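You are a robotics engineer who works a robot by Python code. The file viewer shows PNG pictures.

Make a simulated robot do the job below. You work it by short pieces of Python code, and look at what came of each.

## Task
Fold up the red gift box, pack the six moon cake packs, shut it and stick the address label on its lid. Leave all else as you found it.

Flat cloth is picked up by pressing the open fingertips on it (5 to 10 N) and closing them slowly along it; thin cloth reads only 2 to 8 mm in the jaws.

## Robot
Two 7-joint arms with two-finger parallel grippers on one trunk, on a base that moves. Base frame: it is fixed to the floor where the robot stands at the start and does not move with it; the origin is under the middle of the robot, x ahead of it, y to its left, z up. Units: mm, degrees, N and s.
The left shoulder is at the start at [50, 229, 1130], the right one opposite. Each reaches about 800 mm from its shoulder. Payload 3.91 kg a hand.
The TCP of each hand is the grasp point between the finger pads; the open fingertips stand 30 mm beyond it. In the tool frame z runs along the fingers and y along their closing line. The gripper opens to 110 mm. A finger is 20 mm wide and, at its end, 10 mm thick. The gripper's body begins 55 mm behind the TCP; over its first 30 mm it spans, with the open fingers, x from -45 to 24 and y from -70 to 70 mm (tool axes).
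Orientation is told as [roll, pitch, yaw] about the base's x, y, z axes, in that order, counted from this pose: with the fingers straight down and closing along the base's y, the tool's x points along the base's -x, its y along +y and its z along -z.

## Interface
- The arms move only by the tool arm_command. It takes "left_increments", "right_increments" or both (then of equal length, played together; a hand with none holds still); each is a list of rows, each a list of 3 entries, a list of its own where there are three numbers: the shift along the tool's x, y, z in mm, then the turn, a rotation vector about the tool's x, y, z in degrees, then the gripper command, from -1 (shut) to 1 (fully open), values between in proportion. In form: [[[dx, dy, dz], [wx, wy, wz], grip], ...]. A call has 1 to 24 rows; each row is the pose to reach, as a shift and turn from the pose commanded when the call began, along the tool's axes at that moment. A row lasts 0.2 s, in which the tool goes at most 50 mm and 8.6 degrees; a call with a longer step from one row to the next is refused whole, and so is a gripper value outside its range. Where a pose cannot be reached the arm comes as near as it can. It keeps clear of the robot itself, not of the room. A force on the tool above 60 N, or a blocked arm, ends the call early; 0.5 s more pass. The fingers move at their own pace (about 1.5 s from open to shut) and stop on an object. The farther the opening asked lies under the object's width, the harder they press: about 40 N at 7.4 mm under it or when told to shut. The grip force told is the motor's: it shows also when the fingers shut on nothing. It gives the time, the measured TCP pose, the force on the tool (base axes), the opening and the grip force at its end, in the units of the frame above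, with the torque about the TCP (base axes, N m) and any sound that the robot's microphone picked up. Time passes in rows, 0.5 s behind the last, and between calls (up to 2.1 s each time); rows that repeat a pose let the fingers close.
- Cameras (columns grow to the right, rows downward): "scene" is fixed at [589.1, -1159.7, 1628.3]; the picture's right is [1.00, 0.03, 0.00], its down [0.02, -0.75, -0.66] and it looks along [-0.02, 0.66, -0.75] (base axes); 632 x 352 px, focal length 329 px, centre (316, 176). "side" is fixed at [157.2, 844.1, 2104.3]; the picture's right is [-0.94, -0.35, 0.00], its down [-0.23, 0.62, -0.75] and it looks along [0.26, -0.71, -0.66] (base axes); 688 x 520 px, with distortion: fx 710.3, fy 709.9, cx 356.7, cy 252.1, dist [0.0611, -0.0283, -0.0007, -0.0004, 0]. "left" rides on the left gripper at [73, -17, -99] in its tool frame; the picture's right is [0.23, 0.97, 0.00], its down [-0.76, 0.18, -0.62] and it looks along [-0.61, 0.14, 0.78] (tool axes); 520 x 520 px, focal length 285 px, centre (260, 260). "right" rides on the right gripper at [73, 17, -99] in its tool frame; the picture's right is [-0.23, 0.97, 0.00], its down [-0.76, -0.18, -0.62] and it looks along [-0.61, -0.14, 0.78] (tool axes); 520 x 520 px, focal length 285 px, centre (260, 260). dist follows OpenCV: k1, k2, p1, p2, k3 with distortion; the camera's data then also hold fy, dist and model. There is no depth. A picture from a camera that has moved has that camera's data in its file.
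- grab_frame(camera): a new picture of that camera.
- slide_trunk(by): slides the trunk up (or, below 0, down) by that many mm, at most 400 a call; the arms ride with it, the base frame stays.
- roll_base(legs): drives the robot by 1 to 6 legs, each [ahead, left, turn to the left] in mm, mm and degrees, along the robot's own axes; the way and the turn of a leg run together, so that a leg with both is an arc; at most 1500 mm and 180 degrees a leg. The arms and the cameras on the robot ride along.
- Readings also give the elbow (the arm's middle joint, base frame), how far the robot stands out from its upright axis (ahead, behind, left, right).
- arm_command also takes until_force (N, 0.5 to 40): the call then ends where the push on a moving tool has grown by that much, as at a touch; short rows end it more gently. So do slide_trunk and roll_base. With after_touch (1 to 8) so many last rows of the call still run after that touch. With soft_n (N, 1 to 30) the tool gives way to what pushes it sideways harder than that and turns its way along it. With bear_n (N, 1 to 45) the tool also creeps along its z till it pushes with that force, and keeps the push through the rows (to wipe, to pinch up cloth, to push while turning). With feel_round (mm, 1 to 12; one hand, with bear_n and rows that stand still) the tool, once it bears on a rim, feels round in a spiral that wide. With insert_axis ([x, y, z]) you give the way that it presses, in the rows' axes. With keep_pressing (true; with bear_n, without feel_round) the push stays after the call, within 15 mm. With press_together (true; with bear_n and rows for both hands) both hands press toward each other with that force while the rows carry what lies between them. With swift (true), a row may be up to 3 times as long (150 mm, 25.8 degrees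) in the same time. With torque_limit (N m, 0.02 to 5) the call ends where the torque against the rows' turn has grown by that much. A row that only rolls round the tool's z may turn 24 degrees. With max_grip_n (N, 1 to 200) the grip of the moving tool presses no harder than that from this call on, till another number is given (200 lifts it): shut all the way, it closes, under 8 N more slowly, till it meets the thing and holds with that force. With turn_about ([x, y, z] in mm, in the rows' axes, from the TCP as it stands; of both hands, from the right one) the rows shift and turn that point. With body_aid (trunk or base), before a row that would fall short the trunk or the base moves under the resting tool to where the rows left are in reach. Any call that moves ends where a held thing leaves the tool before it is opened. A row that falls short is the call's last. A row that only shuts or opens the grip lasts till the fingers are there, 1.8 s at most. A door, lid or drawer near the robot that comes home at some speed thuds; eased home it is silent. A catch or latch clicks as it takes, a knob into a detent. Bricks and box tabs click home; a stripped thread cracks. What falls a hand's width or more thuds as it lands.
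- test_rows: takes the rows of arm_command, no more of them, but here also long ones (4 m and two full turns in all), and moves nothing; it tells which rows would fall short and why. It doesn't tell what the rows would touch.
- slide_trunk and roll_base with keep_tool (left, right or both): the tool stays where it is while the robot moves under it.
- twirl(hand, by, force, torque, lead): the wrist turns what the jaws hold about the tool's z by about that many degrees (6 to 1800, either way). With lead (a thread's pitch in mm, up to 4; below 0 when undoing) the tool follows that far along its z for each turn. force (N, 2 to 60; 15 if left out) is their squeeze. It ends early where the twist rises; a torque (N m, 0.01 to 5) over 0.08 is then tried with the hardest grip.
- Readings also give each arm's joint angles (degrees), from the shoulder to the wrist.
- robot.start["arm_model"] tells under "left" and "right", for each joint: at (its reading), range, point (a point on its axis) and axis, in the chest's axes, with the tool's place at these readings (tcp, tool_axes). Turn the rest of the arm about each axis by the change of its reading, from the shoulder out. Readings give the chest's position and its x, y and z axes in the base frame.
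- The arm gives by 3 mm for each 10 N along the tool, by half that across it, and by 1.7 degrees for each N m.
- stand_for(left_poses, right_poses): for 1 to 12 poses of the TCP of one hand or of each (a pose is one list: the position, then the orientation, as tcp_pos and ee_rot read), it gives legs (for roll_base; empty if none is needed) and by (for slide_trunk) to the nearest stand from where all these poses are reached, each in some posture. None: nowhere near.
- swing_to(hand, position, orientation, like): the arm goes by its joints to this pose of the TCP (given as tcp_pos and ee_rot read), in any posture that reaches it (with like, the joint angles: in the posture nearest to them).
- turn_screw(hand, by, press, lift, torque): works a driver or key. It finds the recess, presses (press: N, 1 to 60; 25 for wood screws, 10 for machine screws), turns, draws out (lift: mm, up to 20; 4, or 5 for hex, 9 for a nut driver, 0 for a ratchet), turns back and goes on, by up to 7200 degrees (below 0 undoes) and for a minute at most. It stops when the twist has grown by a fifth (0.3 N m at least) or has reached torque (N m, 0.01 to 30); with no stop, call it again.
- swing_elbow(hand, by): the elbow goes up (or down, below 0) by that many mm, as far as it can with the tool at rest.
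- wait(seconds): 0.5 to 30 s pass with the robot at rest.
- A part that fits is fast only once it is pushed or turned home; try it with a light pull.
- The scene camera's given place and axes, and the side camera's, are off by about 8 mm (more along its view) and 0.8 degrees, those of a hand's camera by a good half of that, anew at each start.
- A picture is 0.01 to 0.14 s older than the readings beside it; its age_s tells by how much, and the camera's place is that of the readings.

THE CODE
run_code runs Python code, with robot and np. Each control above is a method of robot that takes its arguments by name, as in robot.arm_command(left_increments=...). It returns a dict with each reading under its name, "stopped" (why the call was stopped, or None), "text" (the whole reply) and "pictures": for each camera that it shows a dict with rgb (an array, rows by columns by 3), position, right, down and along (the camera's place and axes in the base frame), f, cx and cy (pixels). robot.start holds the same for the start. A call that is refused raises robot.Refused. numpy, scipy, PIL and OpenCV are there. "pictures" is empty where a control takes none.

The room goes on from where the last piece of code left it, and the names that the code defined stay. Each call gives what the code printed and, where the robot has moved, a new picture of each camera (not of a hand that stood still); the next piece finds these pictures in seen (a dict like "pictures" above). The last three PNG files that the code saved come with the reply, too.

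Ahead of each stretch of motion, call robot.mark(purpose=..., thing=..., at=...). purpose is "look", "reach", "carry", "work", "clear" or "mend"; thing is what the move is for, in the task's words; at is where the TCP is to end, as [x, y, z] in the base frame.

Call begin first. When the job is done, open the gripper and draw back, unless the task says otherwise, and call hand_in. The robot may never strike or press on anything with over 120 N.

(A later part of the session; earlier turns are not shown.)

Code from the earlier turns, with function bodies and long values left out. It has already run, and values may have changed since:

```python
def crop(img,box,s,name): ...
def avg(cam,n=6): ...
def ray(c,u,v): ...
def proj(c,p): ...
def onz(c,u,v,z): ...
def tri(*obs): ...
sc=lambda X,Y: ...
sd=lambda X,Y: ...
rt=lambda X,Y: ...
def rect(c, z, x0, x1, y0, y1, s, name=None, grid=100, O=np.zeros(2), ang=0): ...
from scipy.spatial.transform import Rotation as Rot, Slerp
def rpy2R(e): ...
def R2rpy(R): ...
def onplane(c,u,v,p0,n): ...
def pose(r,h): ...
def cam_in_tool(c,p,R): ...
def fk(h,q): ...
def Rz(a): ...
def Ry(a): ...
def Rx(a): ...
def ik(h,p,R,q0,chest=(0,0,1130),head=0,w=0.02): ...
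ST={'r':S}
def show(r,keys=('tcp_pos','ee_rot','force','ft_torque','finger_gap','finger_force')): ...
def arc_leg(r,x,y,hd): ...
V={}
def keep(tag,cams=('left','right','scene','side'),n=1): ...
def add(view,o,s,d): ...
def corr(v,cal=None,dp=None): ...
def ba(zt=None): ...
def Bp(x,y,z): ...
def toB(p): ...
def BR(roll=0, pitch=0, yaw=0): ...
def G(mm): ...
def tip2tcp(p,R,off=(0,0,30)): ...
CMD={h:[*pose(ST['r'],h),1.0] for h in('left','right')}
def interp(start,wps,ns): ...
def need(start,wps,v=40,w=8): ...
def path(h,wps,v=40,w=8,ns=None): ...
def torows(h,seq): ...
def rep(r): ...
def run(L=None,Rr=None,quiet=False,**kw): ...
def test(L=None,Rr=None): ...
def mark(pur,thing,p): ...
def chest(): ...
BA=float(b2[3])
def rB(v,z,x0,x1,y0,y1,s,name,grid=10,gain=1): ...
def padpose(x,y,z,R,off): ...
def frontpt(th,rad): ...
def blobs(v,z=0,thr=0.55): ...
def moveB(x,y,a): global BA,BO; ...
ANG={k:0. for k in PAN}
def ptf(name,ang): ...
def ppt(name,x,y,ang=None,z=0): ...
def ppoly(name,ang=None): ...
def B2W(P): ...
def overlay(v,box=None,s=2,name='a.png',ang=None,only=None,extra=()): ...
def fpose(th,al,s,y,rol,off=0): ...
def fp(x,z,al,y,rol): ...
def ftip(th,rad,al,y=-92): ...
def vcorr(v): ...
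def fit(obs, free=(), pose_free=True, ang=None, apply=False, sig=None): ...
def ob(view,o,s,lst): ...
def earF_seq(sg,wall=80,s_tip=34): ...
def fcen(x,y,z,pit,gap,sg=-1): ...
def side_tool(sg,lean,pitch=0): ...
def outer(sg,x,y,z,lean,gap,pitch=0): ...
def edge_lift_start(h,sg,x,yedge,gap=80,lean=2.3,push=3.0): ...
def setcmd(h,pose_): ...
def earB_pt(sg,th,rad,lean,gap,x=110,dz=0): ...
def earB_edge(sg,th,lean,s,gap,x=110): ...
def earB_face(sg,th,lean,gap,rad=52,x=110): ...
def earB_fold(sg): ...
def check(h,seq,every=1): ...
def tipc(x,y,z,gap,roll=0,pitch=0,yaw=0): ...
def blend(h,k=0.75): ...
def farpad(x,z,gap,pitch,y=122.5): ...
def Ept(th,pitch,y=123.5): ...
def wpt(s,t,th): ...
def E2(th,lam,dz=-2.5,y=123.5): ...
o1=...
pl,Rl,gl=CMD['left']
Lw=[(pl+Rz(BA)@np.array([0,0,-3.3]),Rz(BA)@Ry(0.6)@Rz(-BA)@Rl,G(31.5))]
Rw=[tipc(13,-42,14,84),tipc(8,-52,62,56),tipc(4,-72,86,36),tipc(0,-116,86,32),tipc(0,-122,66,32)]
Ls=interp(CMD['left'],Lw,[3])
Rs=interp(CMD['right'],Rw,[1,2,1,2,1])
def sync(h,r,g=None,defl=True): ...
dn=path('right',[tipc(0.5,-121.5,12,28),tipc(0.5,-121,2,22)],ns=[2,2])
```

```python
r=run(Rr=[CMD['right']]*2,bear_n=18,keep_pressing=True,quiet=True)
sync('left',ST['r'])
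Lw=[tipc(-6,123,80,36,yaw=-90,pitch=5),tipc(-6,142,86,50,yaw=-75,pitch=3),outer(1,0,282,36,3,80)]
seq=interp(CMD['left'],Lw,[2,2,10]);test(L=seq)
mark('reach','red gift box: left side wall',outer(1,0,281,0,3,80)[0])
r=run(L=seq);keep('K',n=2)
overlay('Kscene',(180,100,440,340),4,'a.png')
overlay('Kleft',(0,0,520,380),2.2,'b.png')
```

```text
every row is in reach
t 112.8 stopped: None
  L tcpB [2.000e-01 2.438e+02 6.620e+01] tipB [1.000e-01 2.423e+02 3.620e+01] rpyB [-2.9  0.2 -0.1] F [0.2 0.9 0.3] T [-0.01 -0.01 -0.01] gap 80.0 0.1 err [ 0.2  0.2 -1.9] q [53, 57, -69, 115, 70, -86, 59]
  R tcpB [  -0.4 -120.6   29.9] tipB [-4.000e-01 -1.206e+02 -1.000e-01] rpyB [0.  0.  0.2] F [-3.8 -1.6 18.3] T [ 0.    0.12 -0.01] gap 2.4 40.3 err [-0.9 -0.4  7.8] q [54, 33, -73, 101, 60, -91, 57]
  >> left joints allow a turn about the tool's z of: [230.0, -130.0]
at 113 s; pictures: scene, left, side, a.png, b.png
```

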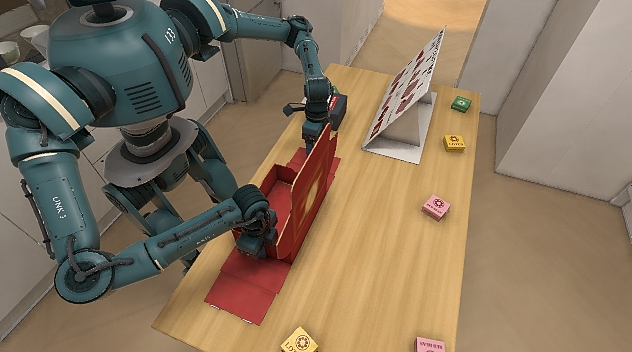

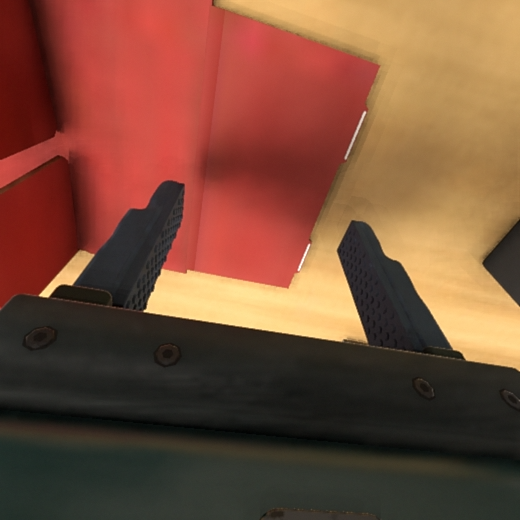

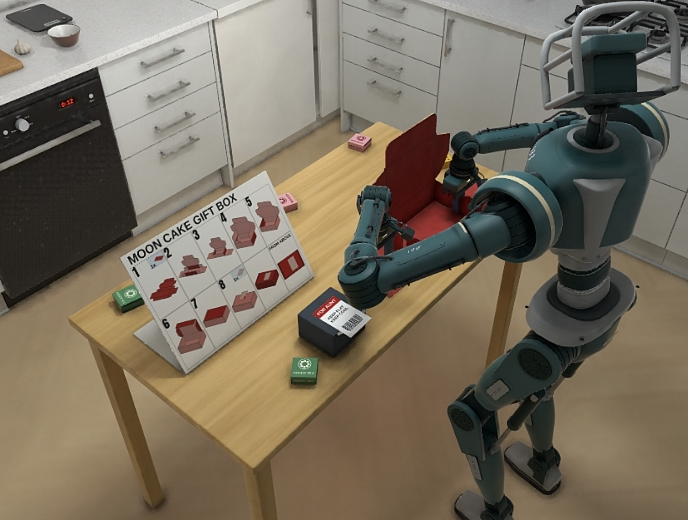

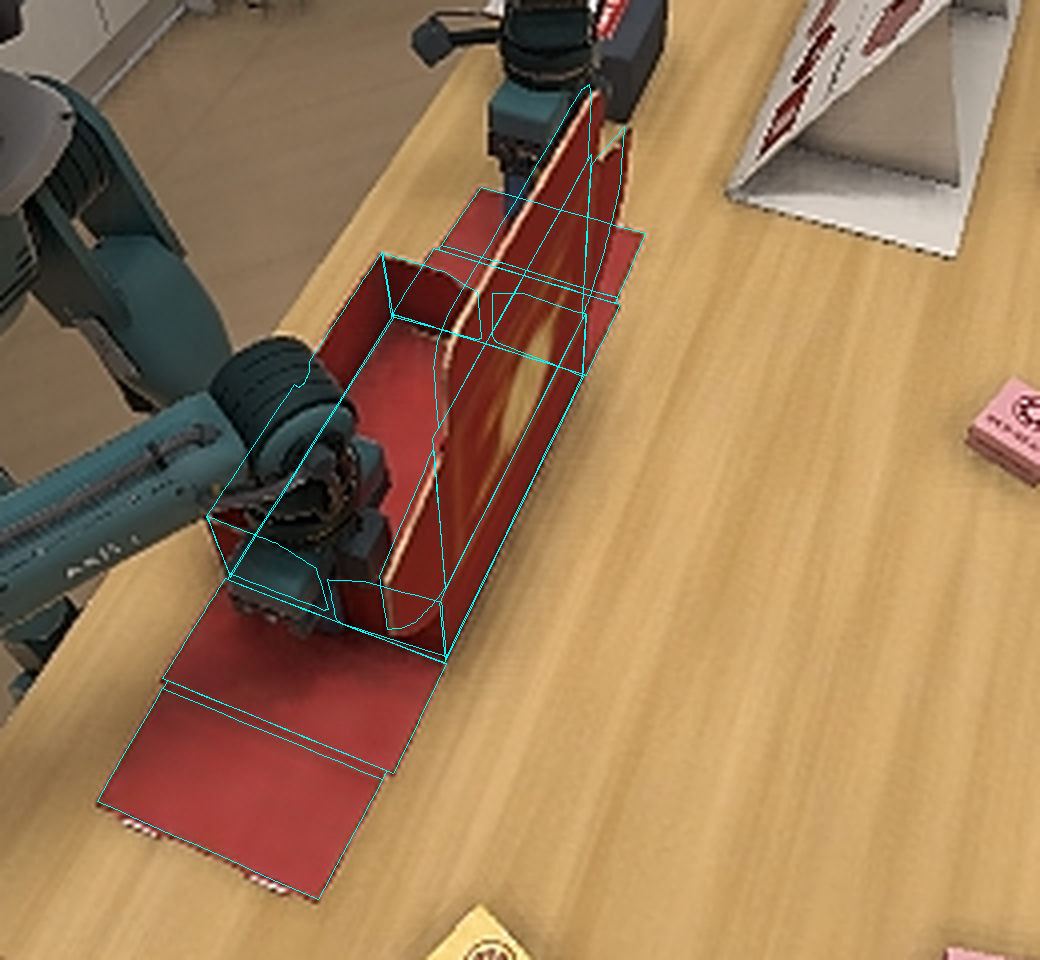

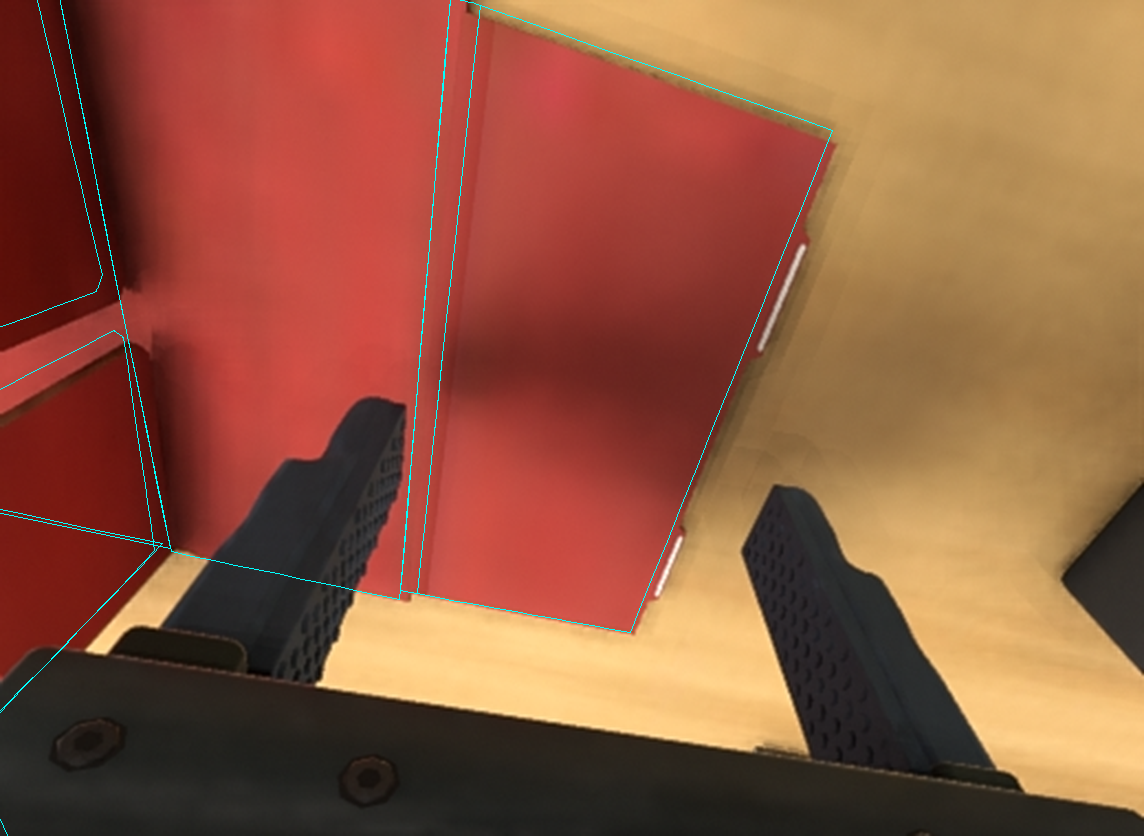

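```python
blend('left',0.8)
def sidetip(tau,c=73.3,y1=198.3):
    t=np.radians(tau); return y1+5.7*np.cos(t/2)+c*np.cos(t),-1+5.7*np.sin(t/2)+c*np.sin(t)
def side_lift(sg,y1):
    s1=[]
    for tau,itf,ln,dz in[(0,3.8,3,-0.8),(2,4,3,-0.5),(6,4,3,-0.3),(13,4,3,-0.3),(23,4,3.5,-0.5),(35,4,5,-0.5),(48,3.5,7,-0.5),(60,3,9,-0.5)]:
        y,z=sidetip(tau,73.3-itf,y1); s1.append(outer(sg,0,y,z+dz,ln,80))
    return s1+[outer(sg,0,y1+56,68,10,80),outer(sg,0,y1+76,54,11,80),outer(sg,0,y1+84,33,12,80),outer(sg,0,y1+77,14,13,80)]
r=edge_lift_start('left',1,0,277.3,lean=3.0,push=3.0)
p,R=pose(r,'left');pp=toB(p+R@np.array([0,40,30]));print('pad',pp.round(1))
```

```text
t 115.0 stopped: None
  L tcpB [ -1.1 238.5  29.3] tipB [ -1.2 237.4  -0.7] rpyB [-2.2  0.2 -0.2] F [-0.9  3.9  4.1] T [ 0.32 -0.    0.07] gap 80.8 1.7 err [-0.2  1.   1.7] q [51, 55, -73, 111, 66, -82, 59]
  R tcpB [  -0.4 -120.6   29.9] tipB [-4.000e-01 -1.206e+02 -1.000e-01] rpyB [0.  0.  0.2] F [-3.5 -1.5 19.1] T [0.05 0.16 0.04] gap 2.4 40.5 err [-0.9 -0.4  7.8] q [54, 33, -73, 100, 60, -91, 57]
  >> left joints allow a turn about the tool's z of: [230.0, -140.0]
pad [ -1.1 277.3  -2.2]
at 115 s; pictures: scene, left, side
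```

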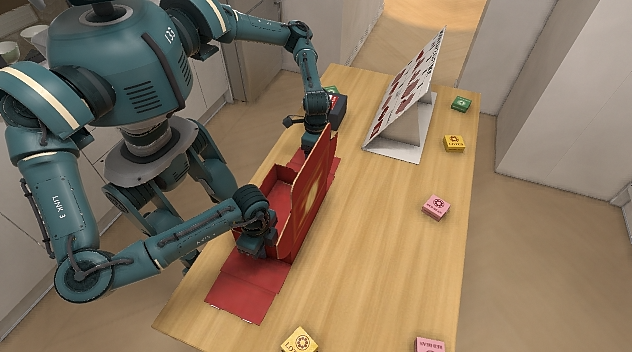

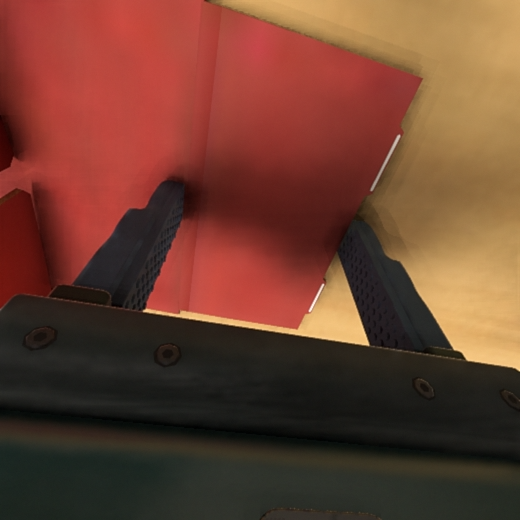

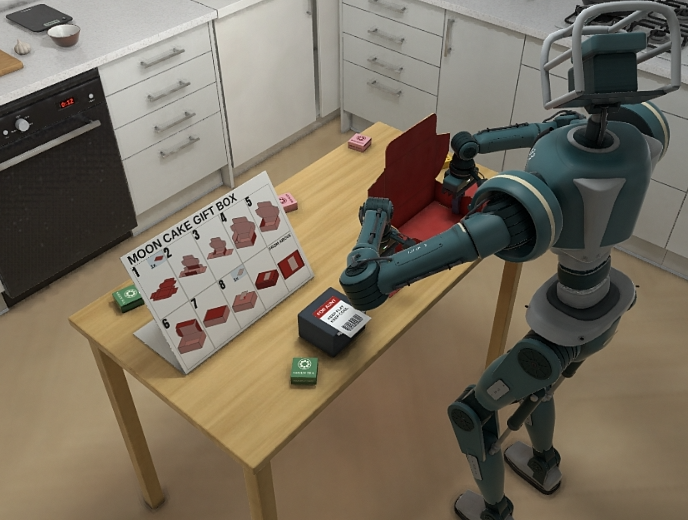

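```python
setcmd('left',outer(1,0,274.3,-3.2,3.0,80))
s1=side_lift(1,197.5)
mark('work','red gift box: crease the left side wall top fold',outer(1,0,146,8,15,80)[0])
r=run(L=s1);keep('L',cams=('left','scene'))
overlay('Lleft',(0,0,520,380),2.2,'b.png',ang=dict(ANG,stripL=15,inL=15))
```

```text
t 117.8 stopped: None
  L tcpB [ -0.4 241.4  51.5] tipB [ -0.6 234.6  22.3] rpyB [-13.1   0.3  -0.2] F [-0.6  0.5  0.2] T [ 0.04 -0.01  0.03] gap 80.0 0.1 err [-0.4 -0.8 -0.7] q [48, 61, -66, 113, 75, -74, 52]
  R tcpB [  -0.2 -120.6   29.9] tipB [-2.000e-01 -1.206e+02 -1.000e-01] rpyB [0.  0.  0.2] F [-3.7 -0.6 17.8] T [-0.02  0.16  0.  ] gap 2.4 40.0 err [-0.7 -0.5  7.8] q [54, 33, -73, 100, 60, -91, 57]
  >> left joints allow a turn about the tool's z of: [220.0, -120.0]
at 118 s; pictures: scene, left, side, b.png
```

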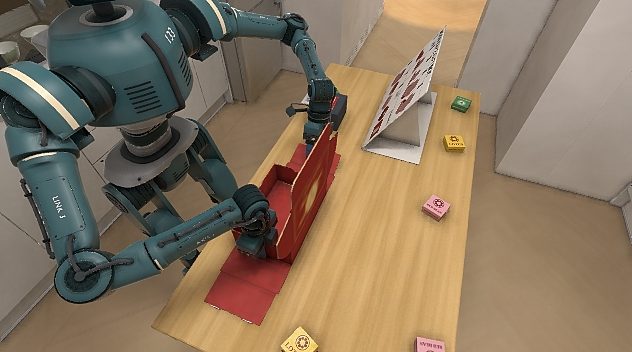

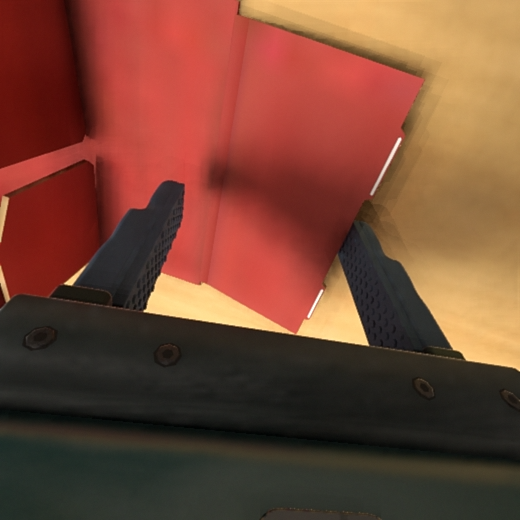

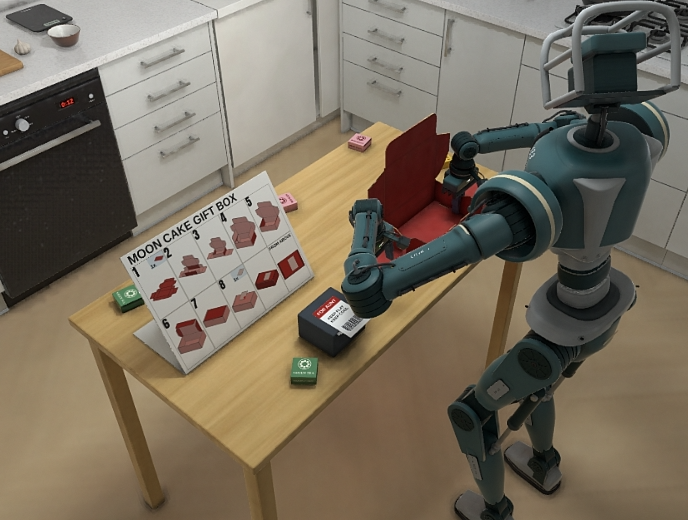

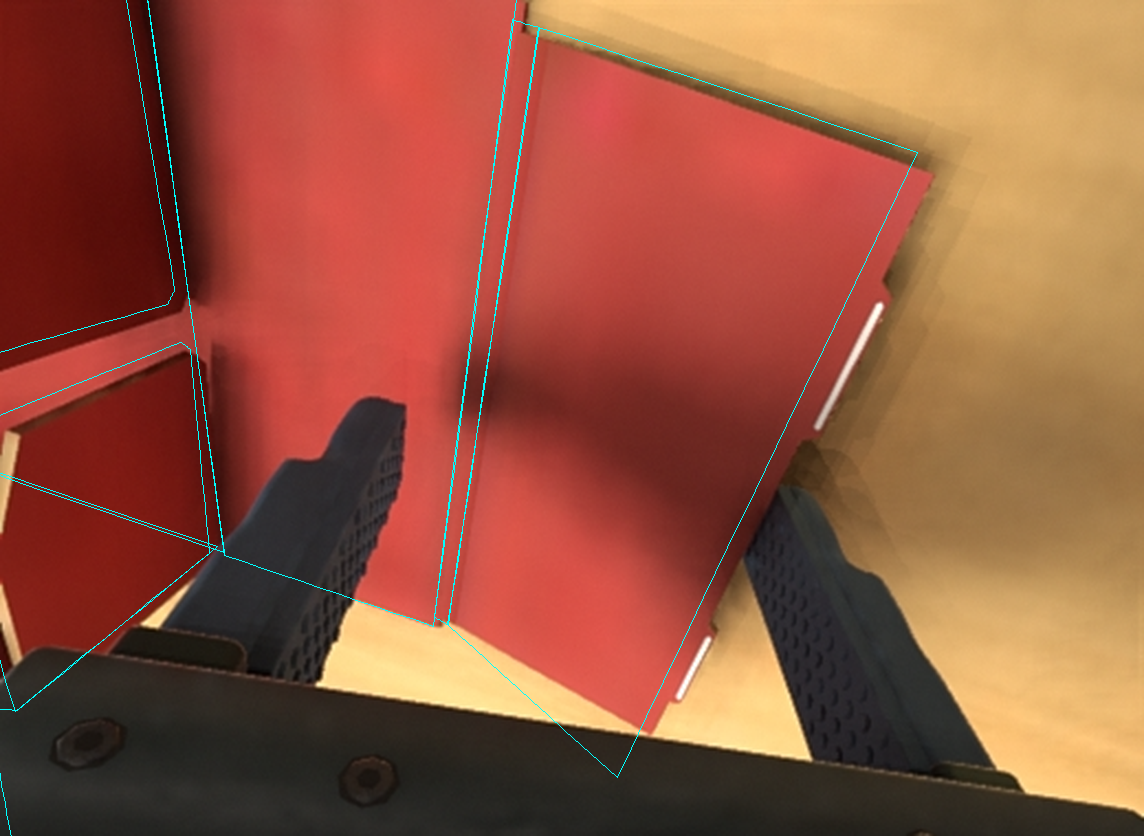

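```python
def block(sg,y,z,beta,x=0,gap=0):   # inner finger's back corner at (y,z); beta>0 leans inward
    R=side_tool(sg,-beta); return (tip2tcp(Bp(x,sg*y,z),R,(0,-sg*(10+gap/2),30)),R,G(gap) if gap else -1.)
def precrease(sg,y1,tau0=18):
    out=[]
    for tau,s in[(tau0+1,15),(30,15),(43,15.5),(56,16),(69,17),(82,18),(95,19),(108,20)]:
        be=float(np.clip(tau/2-17,0,25)); y,z=sidetip(tau,73.3,y1); t=np.radians(tau); y+=1.1*np.sin(t); z-=1.1*np.cos(t); b_=np.radians(be)
        out.append(block(sg,y+s*np.sin(b_)-0.7,z-s*np.cos(b_),be))
    for tau,be in[(121,23),(135,17),(149,10),(162,4),(172,0),(179,0)]:
        y,z=sidetip(tau,53,y1); t=np.radians(tau); out.append(block(sg,y+1.1*np.sin(t),z-1.1*np.cos(t),be))
    return out
sw=[outer(1,0,281,20,11,74),outer(1,0,285,28,7,60),outer(1,0,289,33,3,45),outer(1,0,292,33,1,30),outer(1,0,294,33,0,15),block(1,284,32,0),block(1,284,20,0),block(1,282,8,0)]
pc=precrease(1,198.0)
for p,R,g in pc: print(toB(p+R@np.array([0,-10,30])).round(1),R2rpy(Rz(-BA)@R).round(0))
test(L=sw+pc)
r=run(L=sw,quiet=True);keep('M',cams=('left',));rep(r)
```

```text
[  0.  272.6   7.8] [0. 0. 0.]
[ -0.  266.8  21.2] [0. 0. 0.]
[  0.  258.2  34.8] [ 5.  0. -0.]
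[  0.  247.3  46.1] [11.  0. -0.]
[ -0.  234.4  54.1] [17.  0.  0.]
[ -0.  220.2  58.7] [24.  0.  0.]
[ -0.  203.9  59.1] [25.  0.  0.]
[ -0.  187.5  55.5] [25.  0.  0.]
[ -0.  174.5  50. ] [23.  0.  0.]
[ -0.  163.5  42.5] [17.  0.  0.]
[  0.  154.7  32.7] [10.  0.  0.]
[  0.  148.8  22.1] [4. 0. 0.]
[ -0.  146.1  13.2] [0. 0. 0.]
[  0.  145.1   6.7] [0. 0. 0.]
every row is in reach
t 119.8 stopped: None
  L tcpB [ -0.3 291.6  36.9] tipB [ -0.3 291.6   6.9] rpyB [ 0.   0.1 -0.2] F [-0.5  0.3  0.7] T [ 0.03  0.   -0.02] gap 0.2 27.5 err [-0.3 -0.4 -1.1] q [49, 62, -69, 112, 67, -82, 53]
  R tcpB [  -0.2 -120.6   29.9] tipB [-2.000e-01 -1.206e+02 -1.000e-01] rpyB [0.  0.  0.2] F [-3.2 -1.4 18.2] T [-0.03  0.12  0.01] gap 2.4 40.1 err [-0.7 -0.5  7.8] q [54, 33, -73, 100, 60, -91, 57]
  >> left joints allow a turn about the tool's z of: [230.0, -120.0]
at 120 s; pictures: scene, left, side
```

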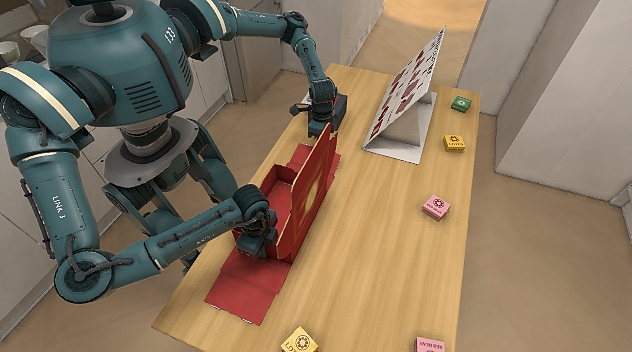

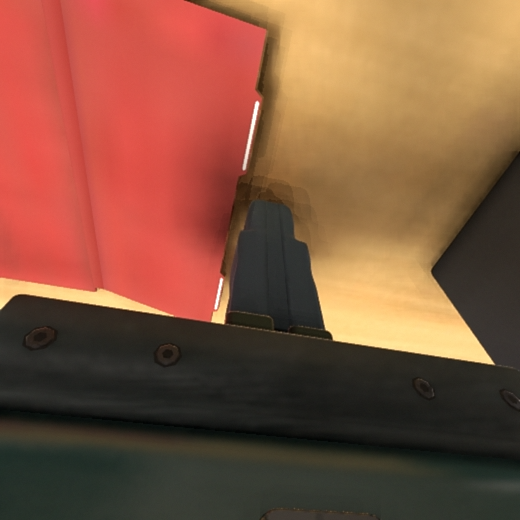

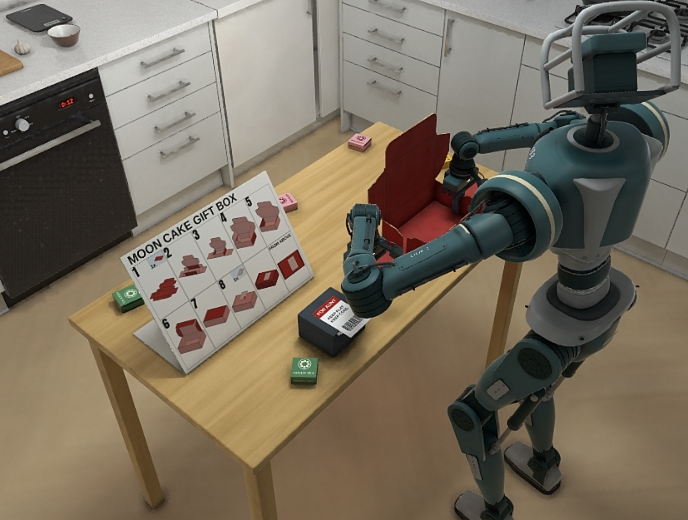

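```python
r=run(L=[block(1,274,4.5,0)]+pc[:9]);keep('N',cams=('left','scene','right'))
overlay('Nleft',(0,0,520,380),2.2,'b.png',ang=dict(ANG,stripL=60,inL=60))
```

```text
t 122.3 stopped: None
  L tcpB [  0.3 171.1  80.1] tipB [1.000e-01 1.829e+02 5.250e+01] rpyB [23.2  0.4  0. ] F [-0.7  2.2  2. ] T [0.02 0.02 0.01] gap 0.2 27.4 err [ 0.3 -0.9 -1.4] q [75, 32, -94, 106, 71, -105, 80]
  R tcpB [-1.000e-01 -1.206e+02  2.990e+01] tipB [-1.000e-01 -1.206e+02 -1.000e-01] rpyB [0.  0.  0.1] F [-4.4 -1.2 18.2] T [-0.02  0.16 -0.03] gap 2.4 39.9 err [-0.6 -0.4  7.8] q [54, 33, -73, 101, 60, -91, 57]
  >> left joints allow a turn about the tool's z of: [250.0, -90.0]
at 122 s; pictures: scene, left, side, b.png
```

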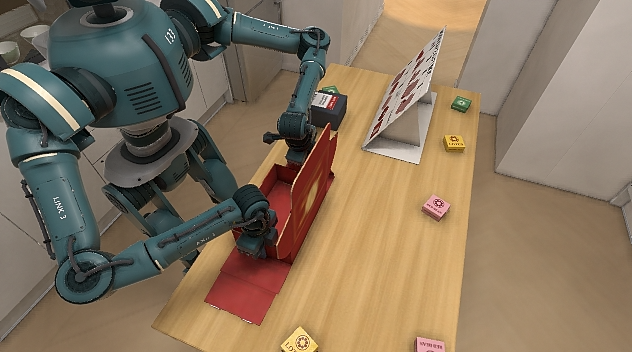

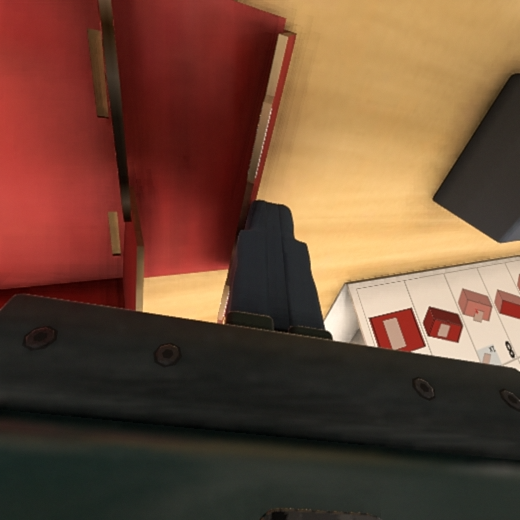

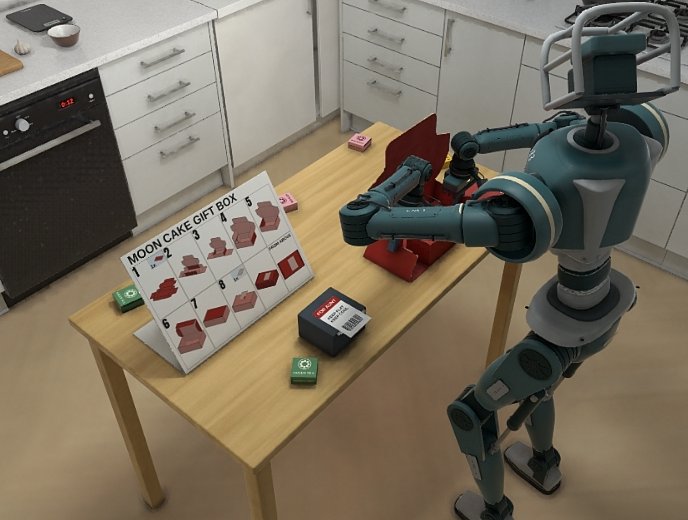

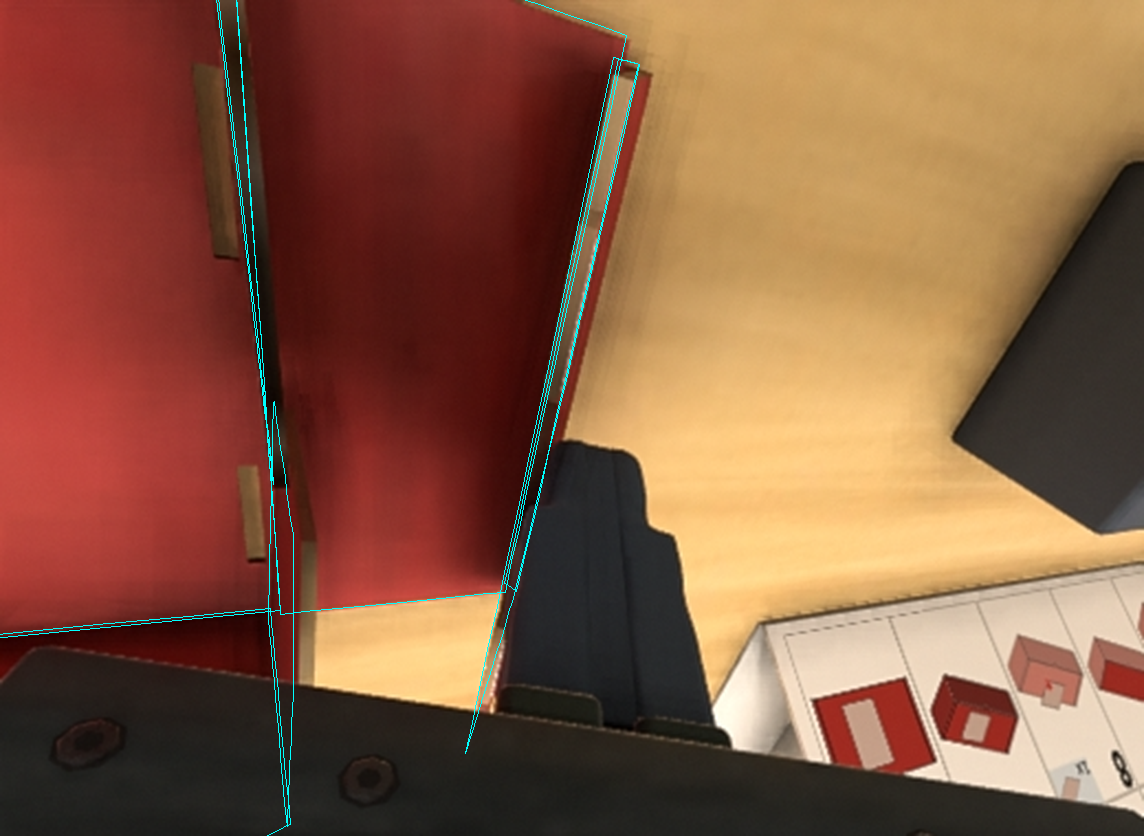

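```python
crop(V['Nleft']['rgb'],(340,250,520,370),6,'a.png')
r=run(L=pc[9:]);keep('O',cams=('left',))
overlay('Oleft',(0,0,520,380),2.2,'b.png',ang=dict(ANG,stripL=89,inL=89),only=['outL','stripL','inL','earBL','earFL'])
```

```text
t 123.6 stopped: None
  L tcpB [ -1.6 154.8  38.2] tipB [ -1.8 154.7   8.2] rpyB [-0.2  0.3 -0.1] F [0.2 0.5 3.2] T [-0.02 -0.03  0.01] gap 0.2 27.6 err [-1.6 -0.2  1.5] q [67, 41, -90, 108, 69, -81, 74]
  R tcpB [-1.000e-01 -1.207e+02  2.990e+01] tipB [-1.000e-01 -1.207e+02 -1.000e-01] rpyB [0.  0.  0.1] F [-3.5 -0.7 18.9] T [ 0.07  0.12 -0.02] gap 2.4 40.5 err [-0.6 -0.5  7.8] q [54, 33, -73, 101, 60, -91, 57]
  >> left joints allow a turn about the tool's z of: [250.0, -100.0]
at 124 s; pictures: scene, left, side, a.png, b.png
```

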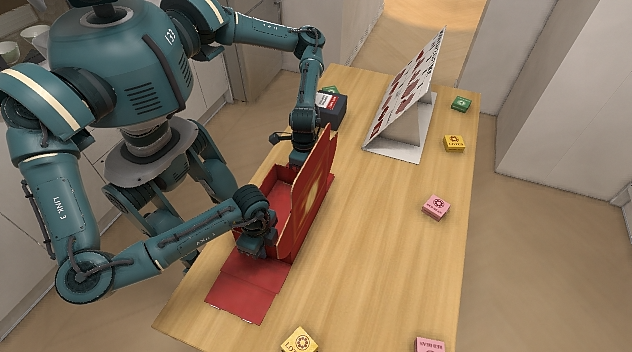

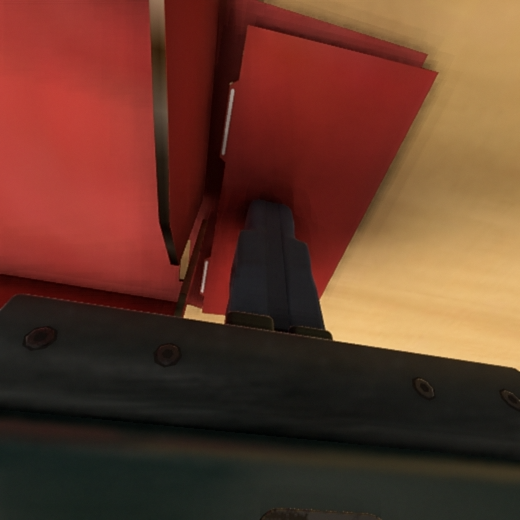

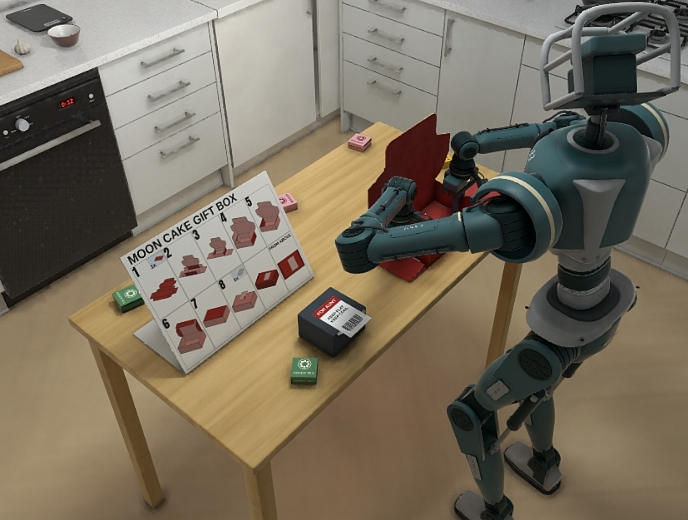

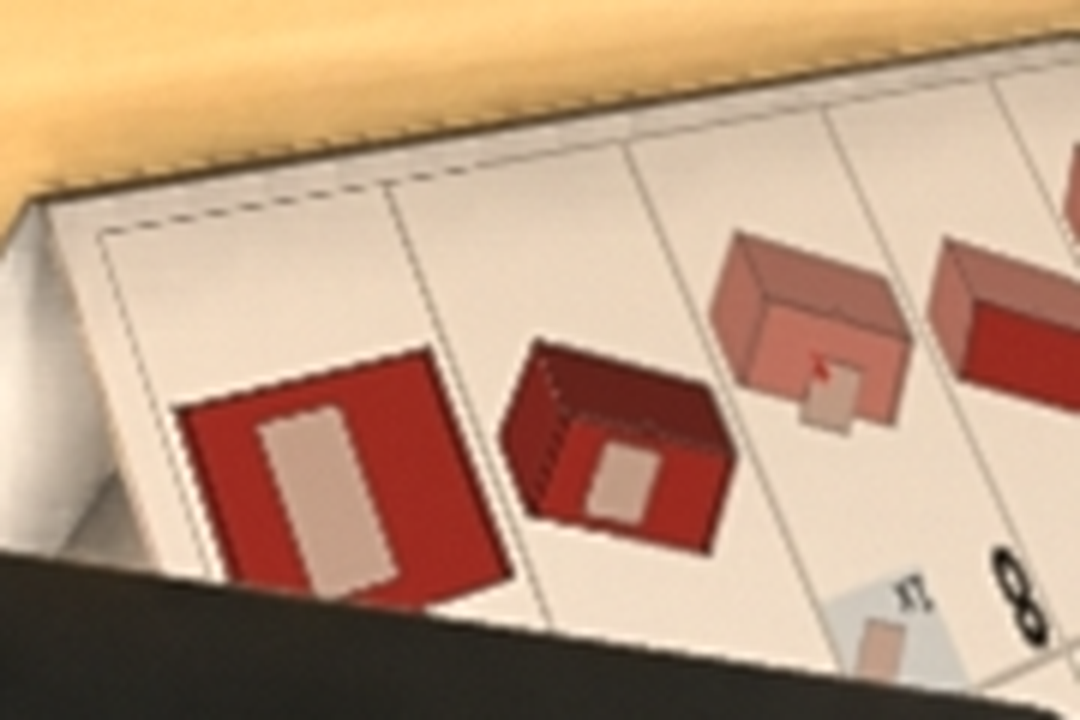

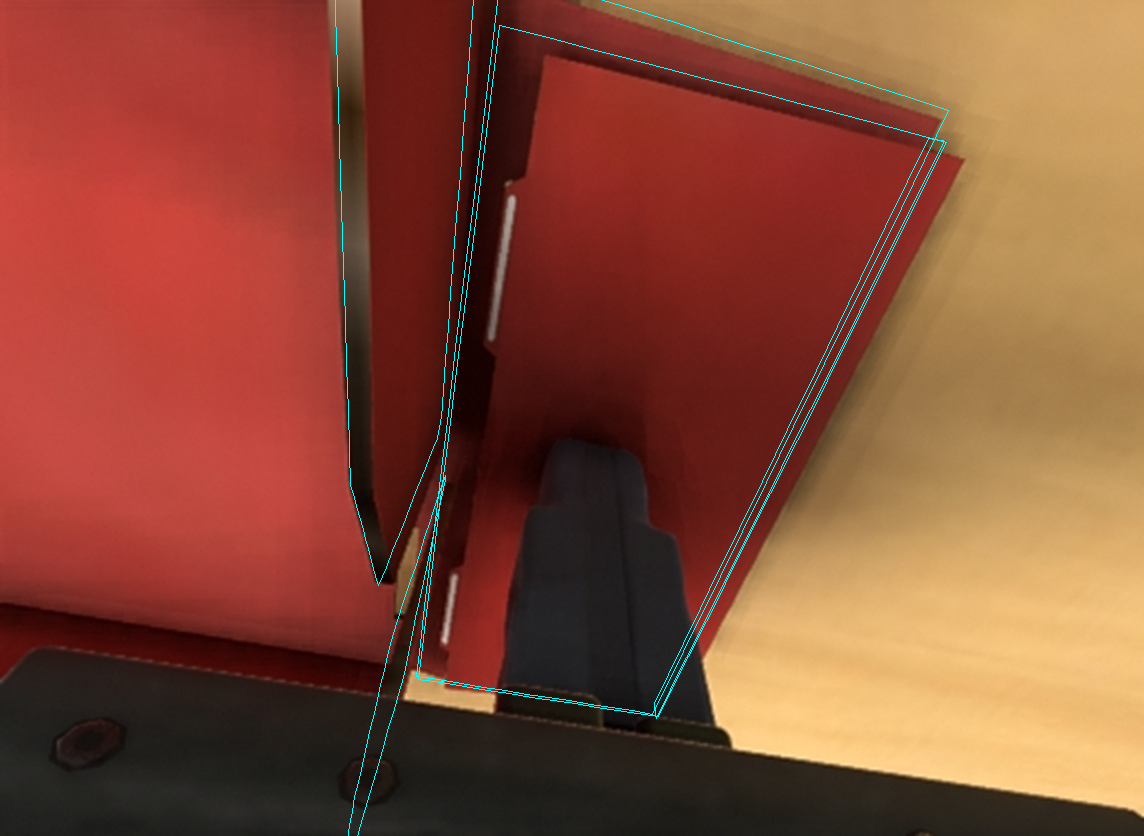

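```python
blend('left',0.5)
def innerback(sg,y,z,gap,lean=0): 
    R=side_tool(sg,lean); return (tip2tcp(Bp(0,sg*y,z),R,(0,-sg*(10+gap/2),30)),R,G(gap))
def straddle(sg,yf): return [innerback(sg,146,16,12),innerback(sg,146,28,26),innerback(sg,146,41,40),innerback(sg,144,55,54),innerback(sg,138,70,68,1),innerback(sg,120,74,82,2),innerback(sg,100,72,96,3),outer(sg,0,yf+7,52,3,105),outer(sg,0,yf+7,26,3,105),outer(sg,0,yf+6,8,3,105),outer(sg,0,yf+5,0,3,105)]
seq=straddle(1,204.5);test(L=seq)
mark('reach','red gift box: left side wall fold',seq[-1][0])
r=run(L=seq);keep('P',cams=('left','scene'))
overlay('Pleft',(0,0,520,380),2.2,'b.png',ang=dict(ANG,stripL=44,inL=44),only=['outL','stripL','inL','earBL','earFL'])
```

```text
every row is in reach
t 126.2 stopped: None
  L tcpB [ -0.2 159.6  31.1] tipB [-1.000e-01  1.582e+02  1.100e+00] rpyB [-2.8 -0.1 -0.1] F [ 0.1 -0.1  0. ] T [-0.03  0.02  0.04] gap 105.3 0.0 err [-0.2  1.  -1.6] q [65, 43, -89, 109, 69, -78, 72]
  R tcpB [-1.000e-01 -1.207e+02  2.980e+01] tipB [-1.000e-01 -1.207e+02 -2.000e-01] rpyB [0.  0.  0.1] F [-4.2 -1.3 17. ] T [-0.01  0.12 -0.02] gap 2.4 40.5 err [-0.6 -0.5  7.7] q [54, 33, -73, 101, 60, -91, 57]
  >> left joints allow a turn about the tool's z of: [250.0, -130.0]
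at 126 s; pictures: scene, left, side, b.png
```

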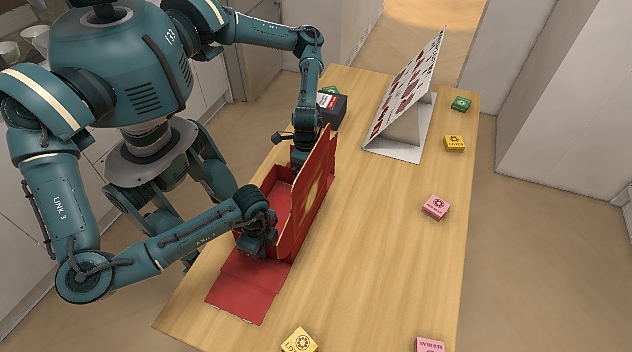

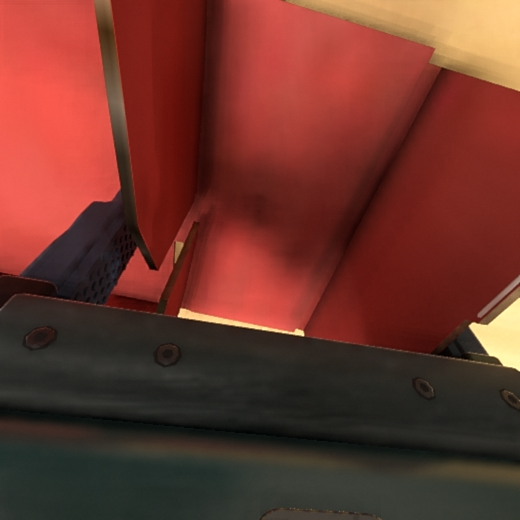

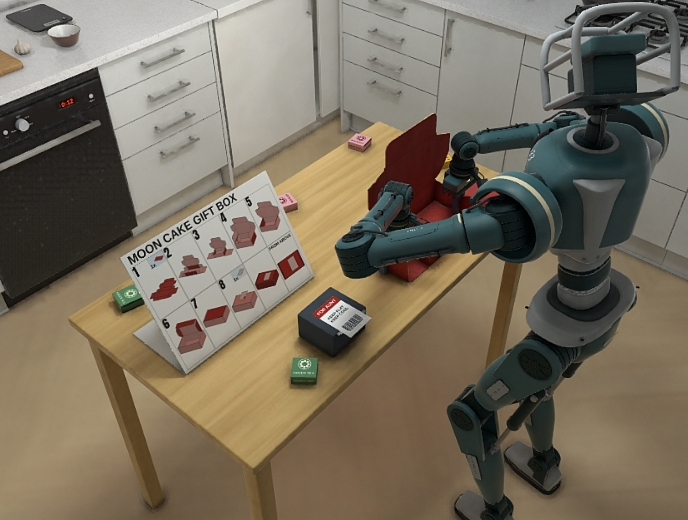

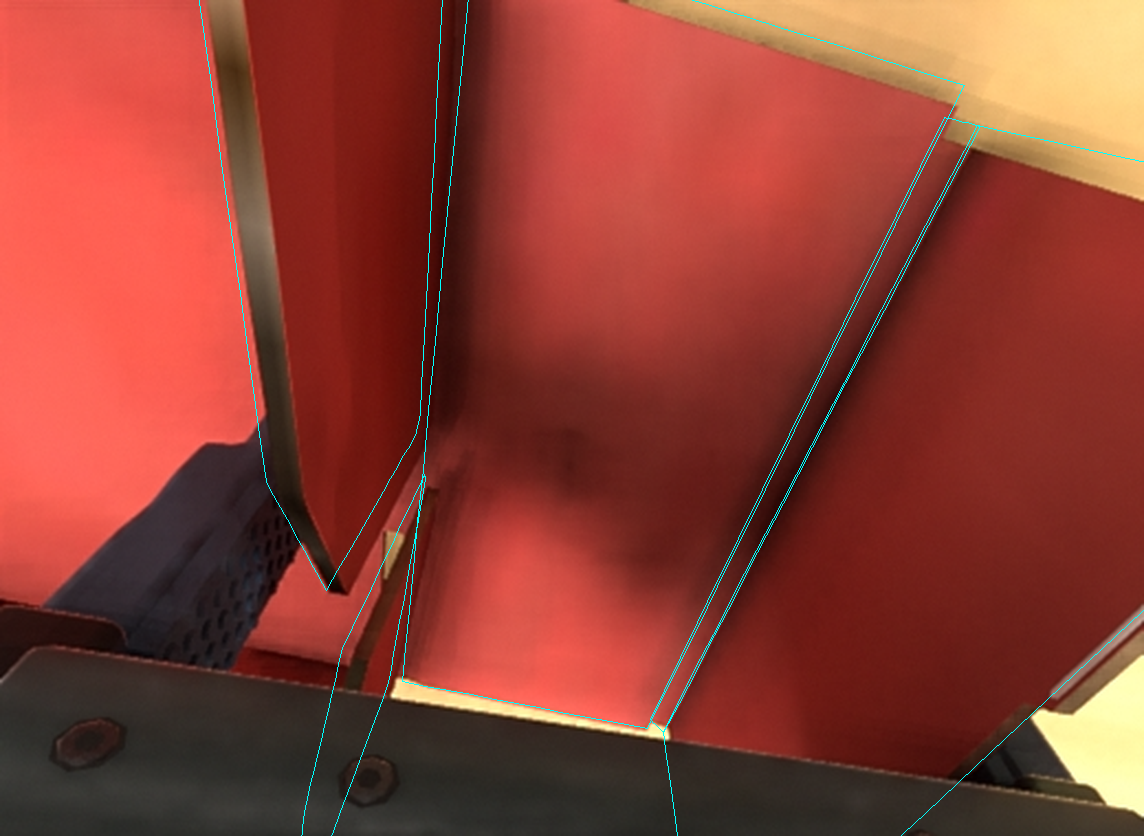

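```python
blend('left',0.7)
def raise_pt(sg,psi,al,s,itf,gap=105,y0=123.0):
    ps,a=np.radians(psi),np.radians(al); u=np.array([np.cos(ps),np.sin(ps)]);v=np.array([-np.sin(ps),np.cos(ps)]);H=np.array([y0,-1.])
    c1=H+75.2*u-1.1*v; c2=H+79.8*u+4*v; n=np.array([-np.cos(a),np.sin(a)]);d=np.array([-np.sin(a),-np.cos(a)])
    if psi+al>=90: t=H+(75.2-s)*u-1.1*v
    else: t=c1+s*d+n*(min(n@c1,n@c2)-n@c1)+itf*n
    return outer(sg,0,t[0],t[1],al,gap)
def raise_seq(sg,y0): return [raise_pt(sg,*a,y0=y0) for a in[(0,3,-0.6,0),(0,3,-0.6,3),(3,4,-0.5,3.3),(9,8,0,3.3),(17,14,2,3),(27,20,7,2),(38,24,13,1),(50,25,18,0.5),(63,25,20,0),(75,25,20,0),(84,25,20,0),(89,25,20,0)]]
seq=raise_seq(1,123.0)
for p,R,g in seq: print(toB(p+R@np.array([0,52.5,30])).round(1),toB(p+R@np.array([0,-52.5,30])).round(1))
test(L=seq)
mark('work','red gift box: raise the left side wall',seq[-1][0])
r=run(L=seq);keep('Q',n=2)
ANG.update(outL=89,stripL=44,inL=44)
overlay('Qleft',(0,0,520,380),2.2,'b.png')
overlay('Qscene',(200,100,380,280),5,'a.png')
```

```text
[  0.  202.6  -1.7] [-0.  97.7  3.8]
[  0.  199.6  -1.6] [ 0.  94.7  3.9]
[  0.  198.8   2.3] [ 0.  94.1  9.6]
[ -0.  197.1   9.7] [-0.  93.1 24.3]
[  0.  193.1  18.4] [-0.  91.2 43.8]
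[ -0.  186.2  26.3] [-0.  87.6 62.2]
[ -0.  176.7  33. ] [-0.  80.8 75.7]
[  0.  164.1  39.8] [ 0.  69.  84.2]
[  0.  149.7  47.4] [ 0.  54.5 91.8]
[  0.  138.3  52. ] [ 0.  43.2 96.4]
[ -0.  129.9  53.8] [ 0.  34.7 98.2]
[  0.  125.1  54.2] [ 0.  29.9 98.5]
every row is in reach
t 128.8 stopped: None
  L tcpB [ -0.2  89.9 102.2] tipB [-0.4 77.4 74.9] rpyB [-24.7   0.3  -0.2] F [-0.7  2.1  0.8] T [0.14 0.07 0.07] gap 105.9 0.3 err [-0.2 -0.2 -1.3] q [65, 44, -79, 113, 79, -67, 70]
  R tcpB [   0.9 -122.3   29.7] tipB [   0.9 -122.3   -0.3] rpyB [0. 0. 0.] F [-2.5 -6.8 18.7] T [0.06 0.15 0.02] gap 2.4 39.9 err [ 0.4 -2.1  7.6] q [54, 33, -73, 100, 60, -91, 57]
  >> left joints allow a turn about the tool's z of: [240.0, -100.0]
at 129 s; pictures: scene, left, side, b.png, a.png
```

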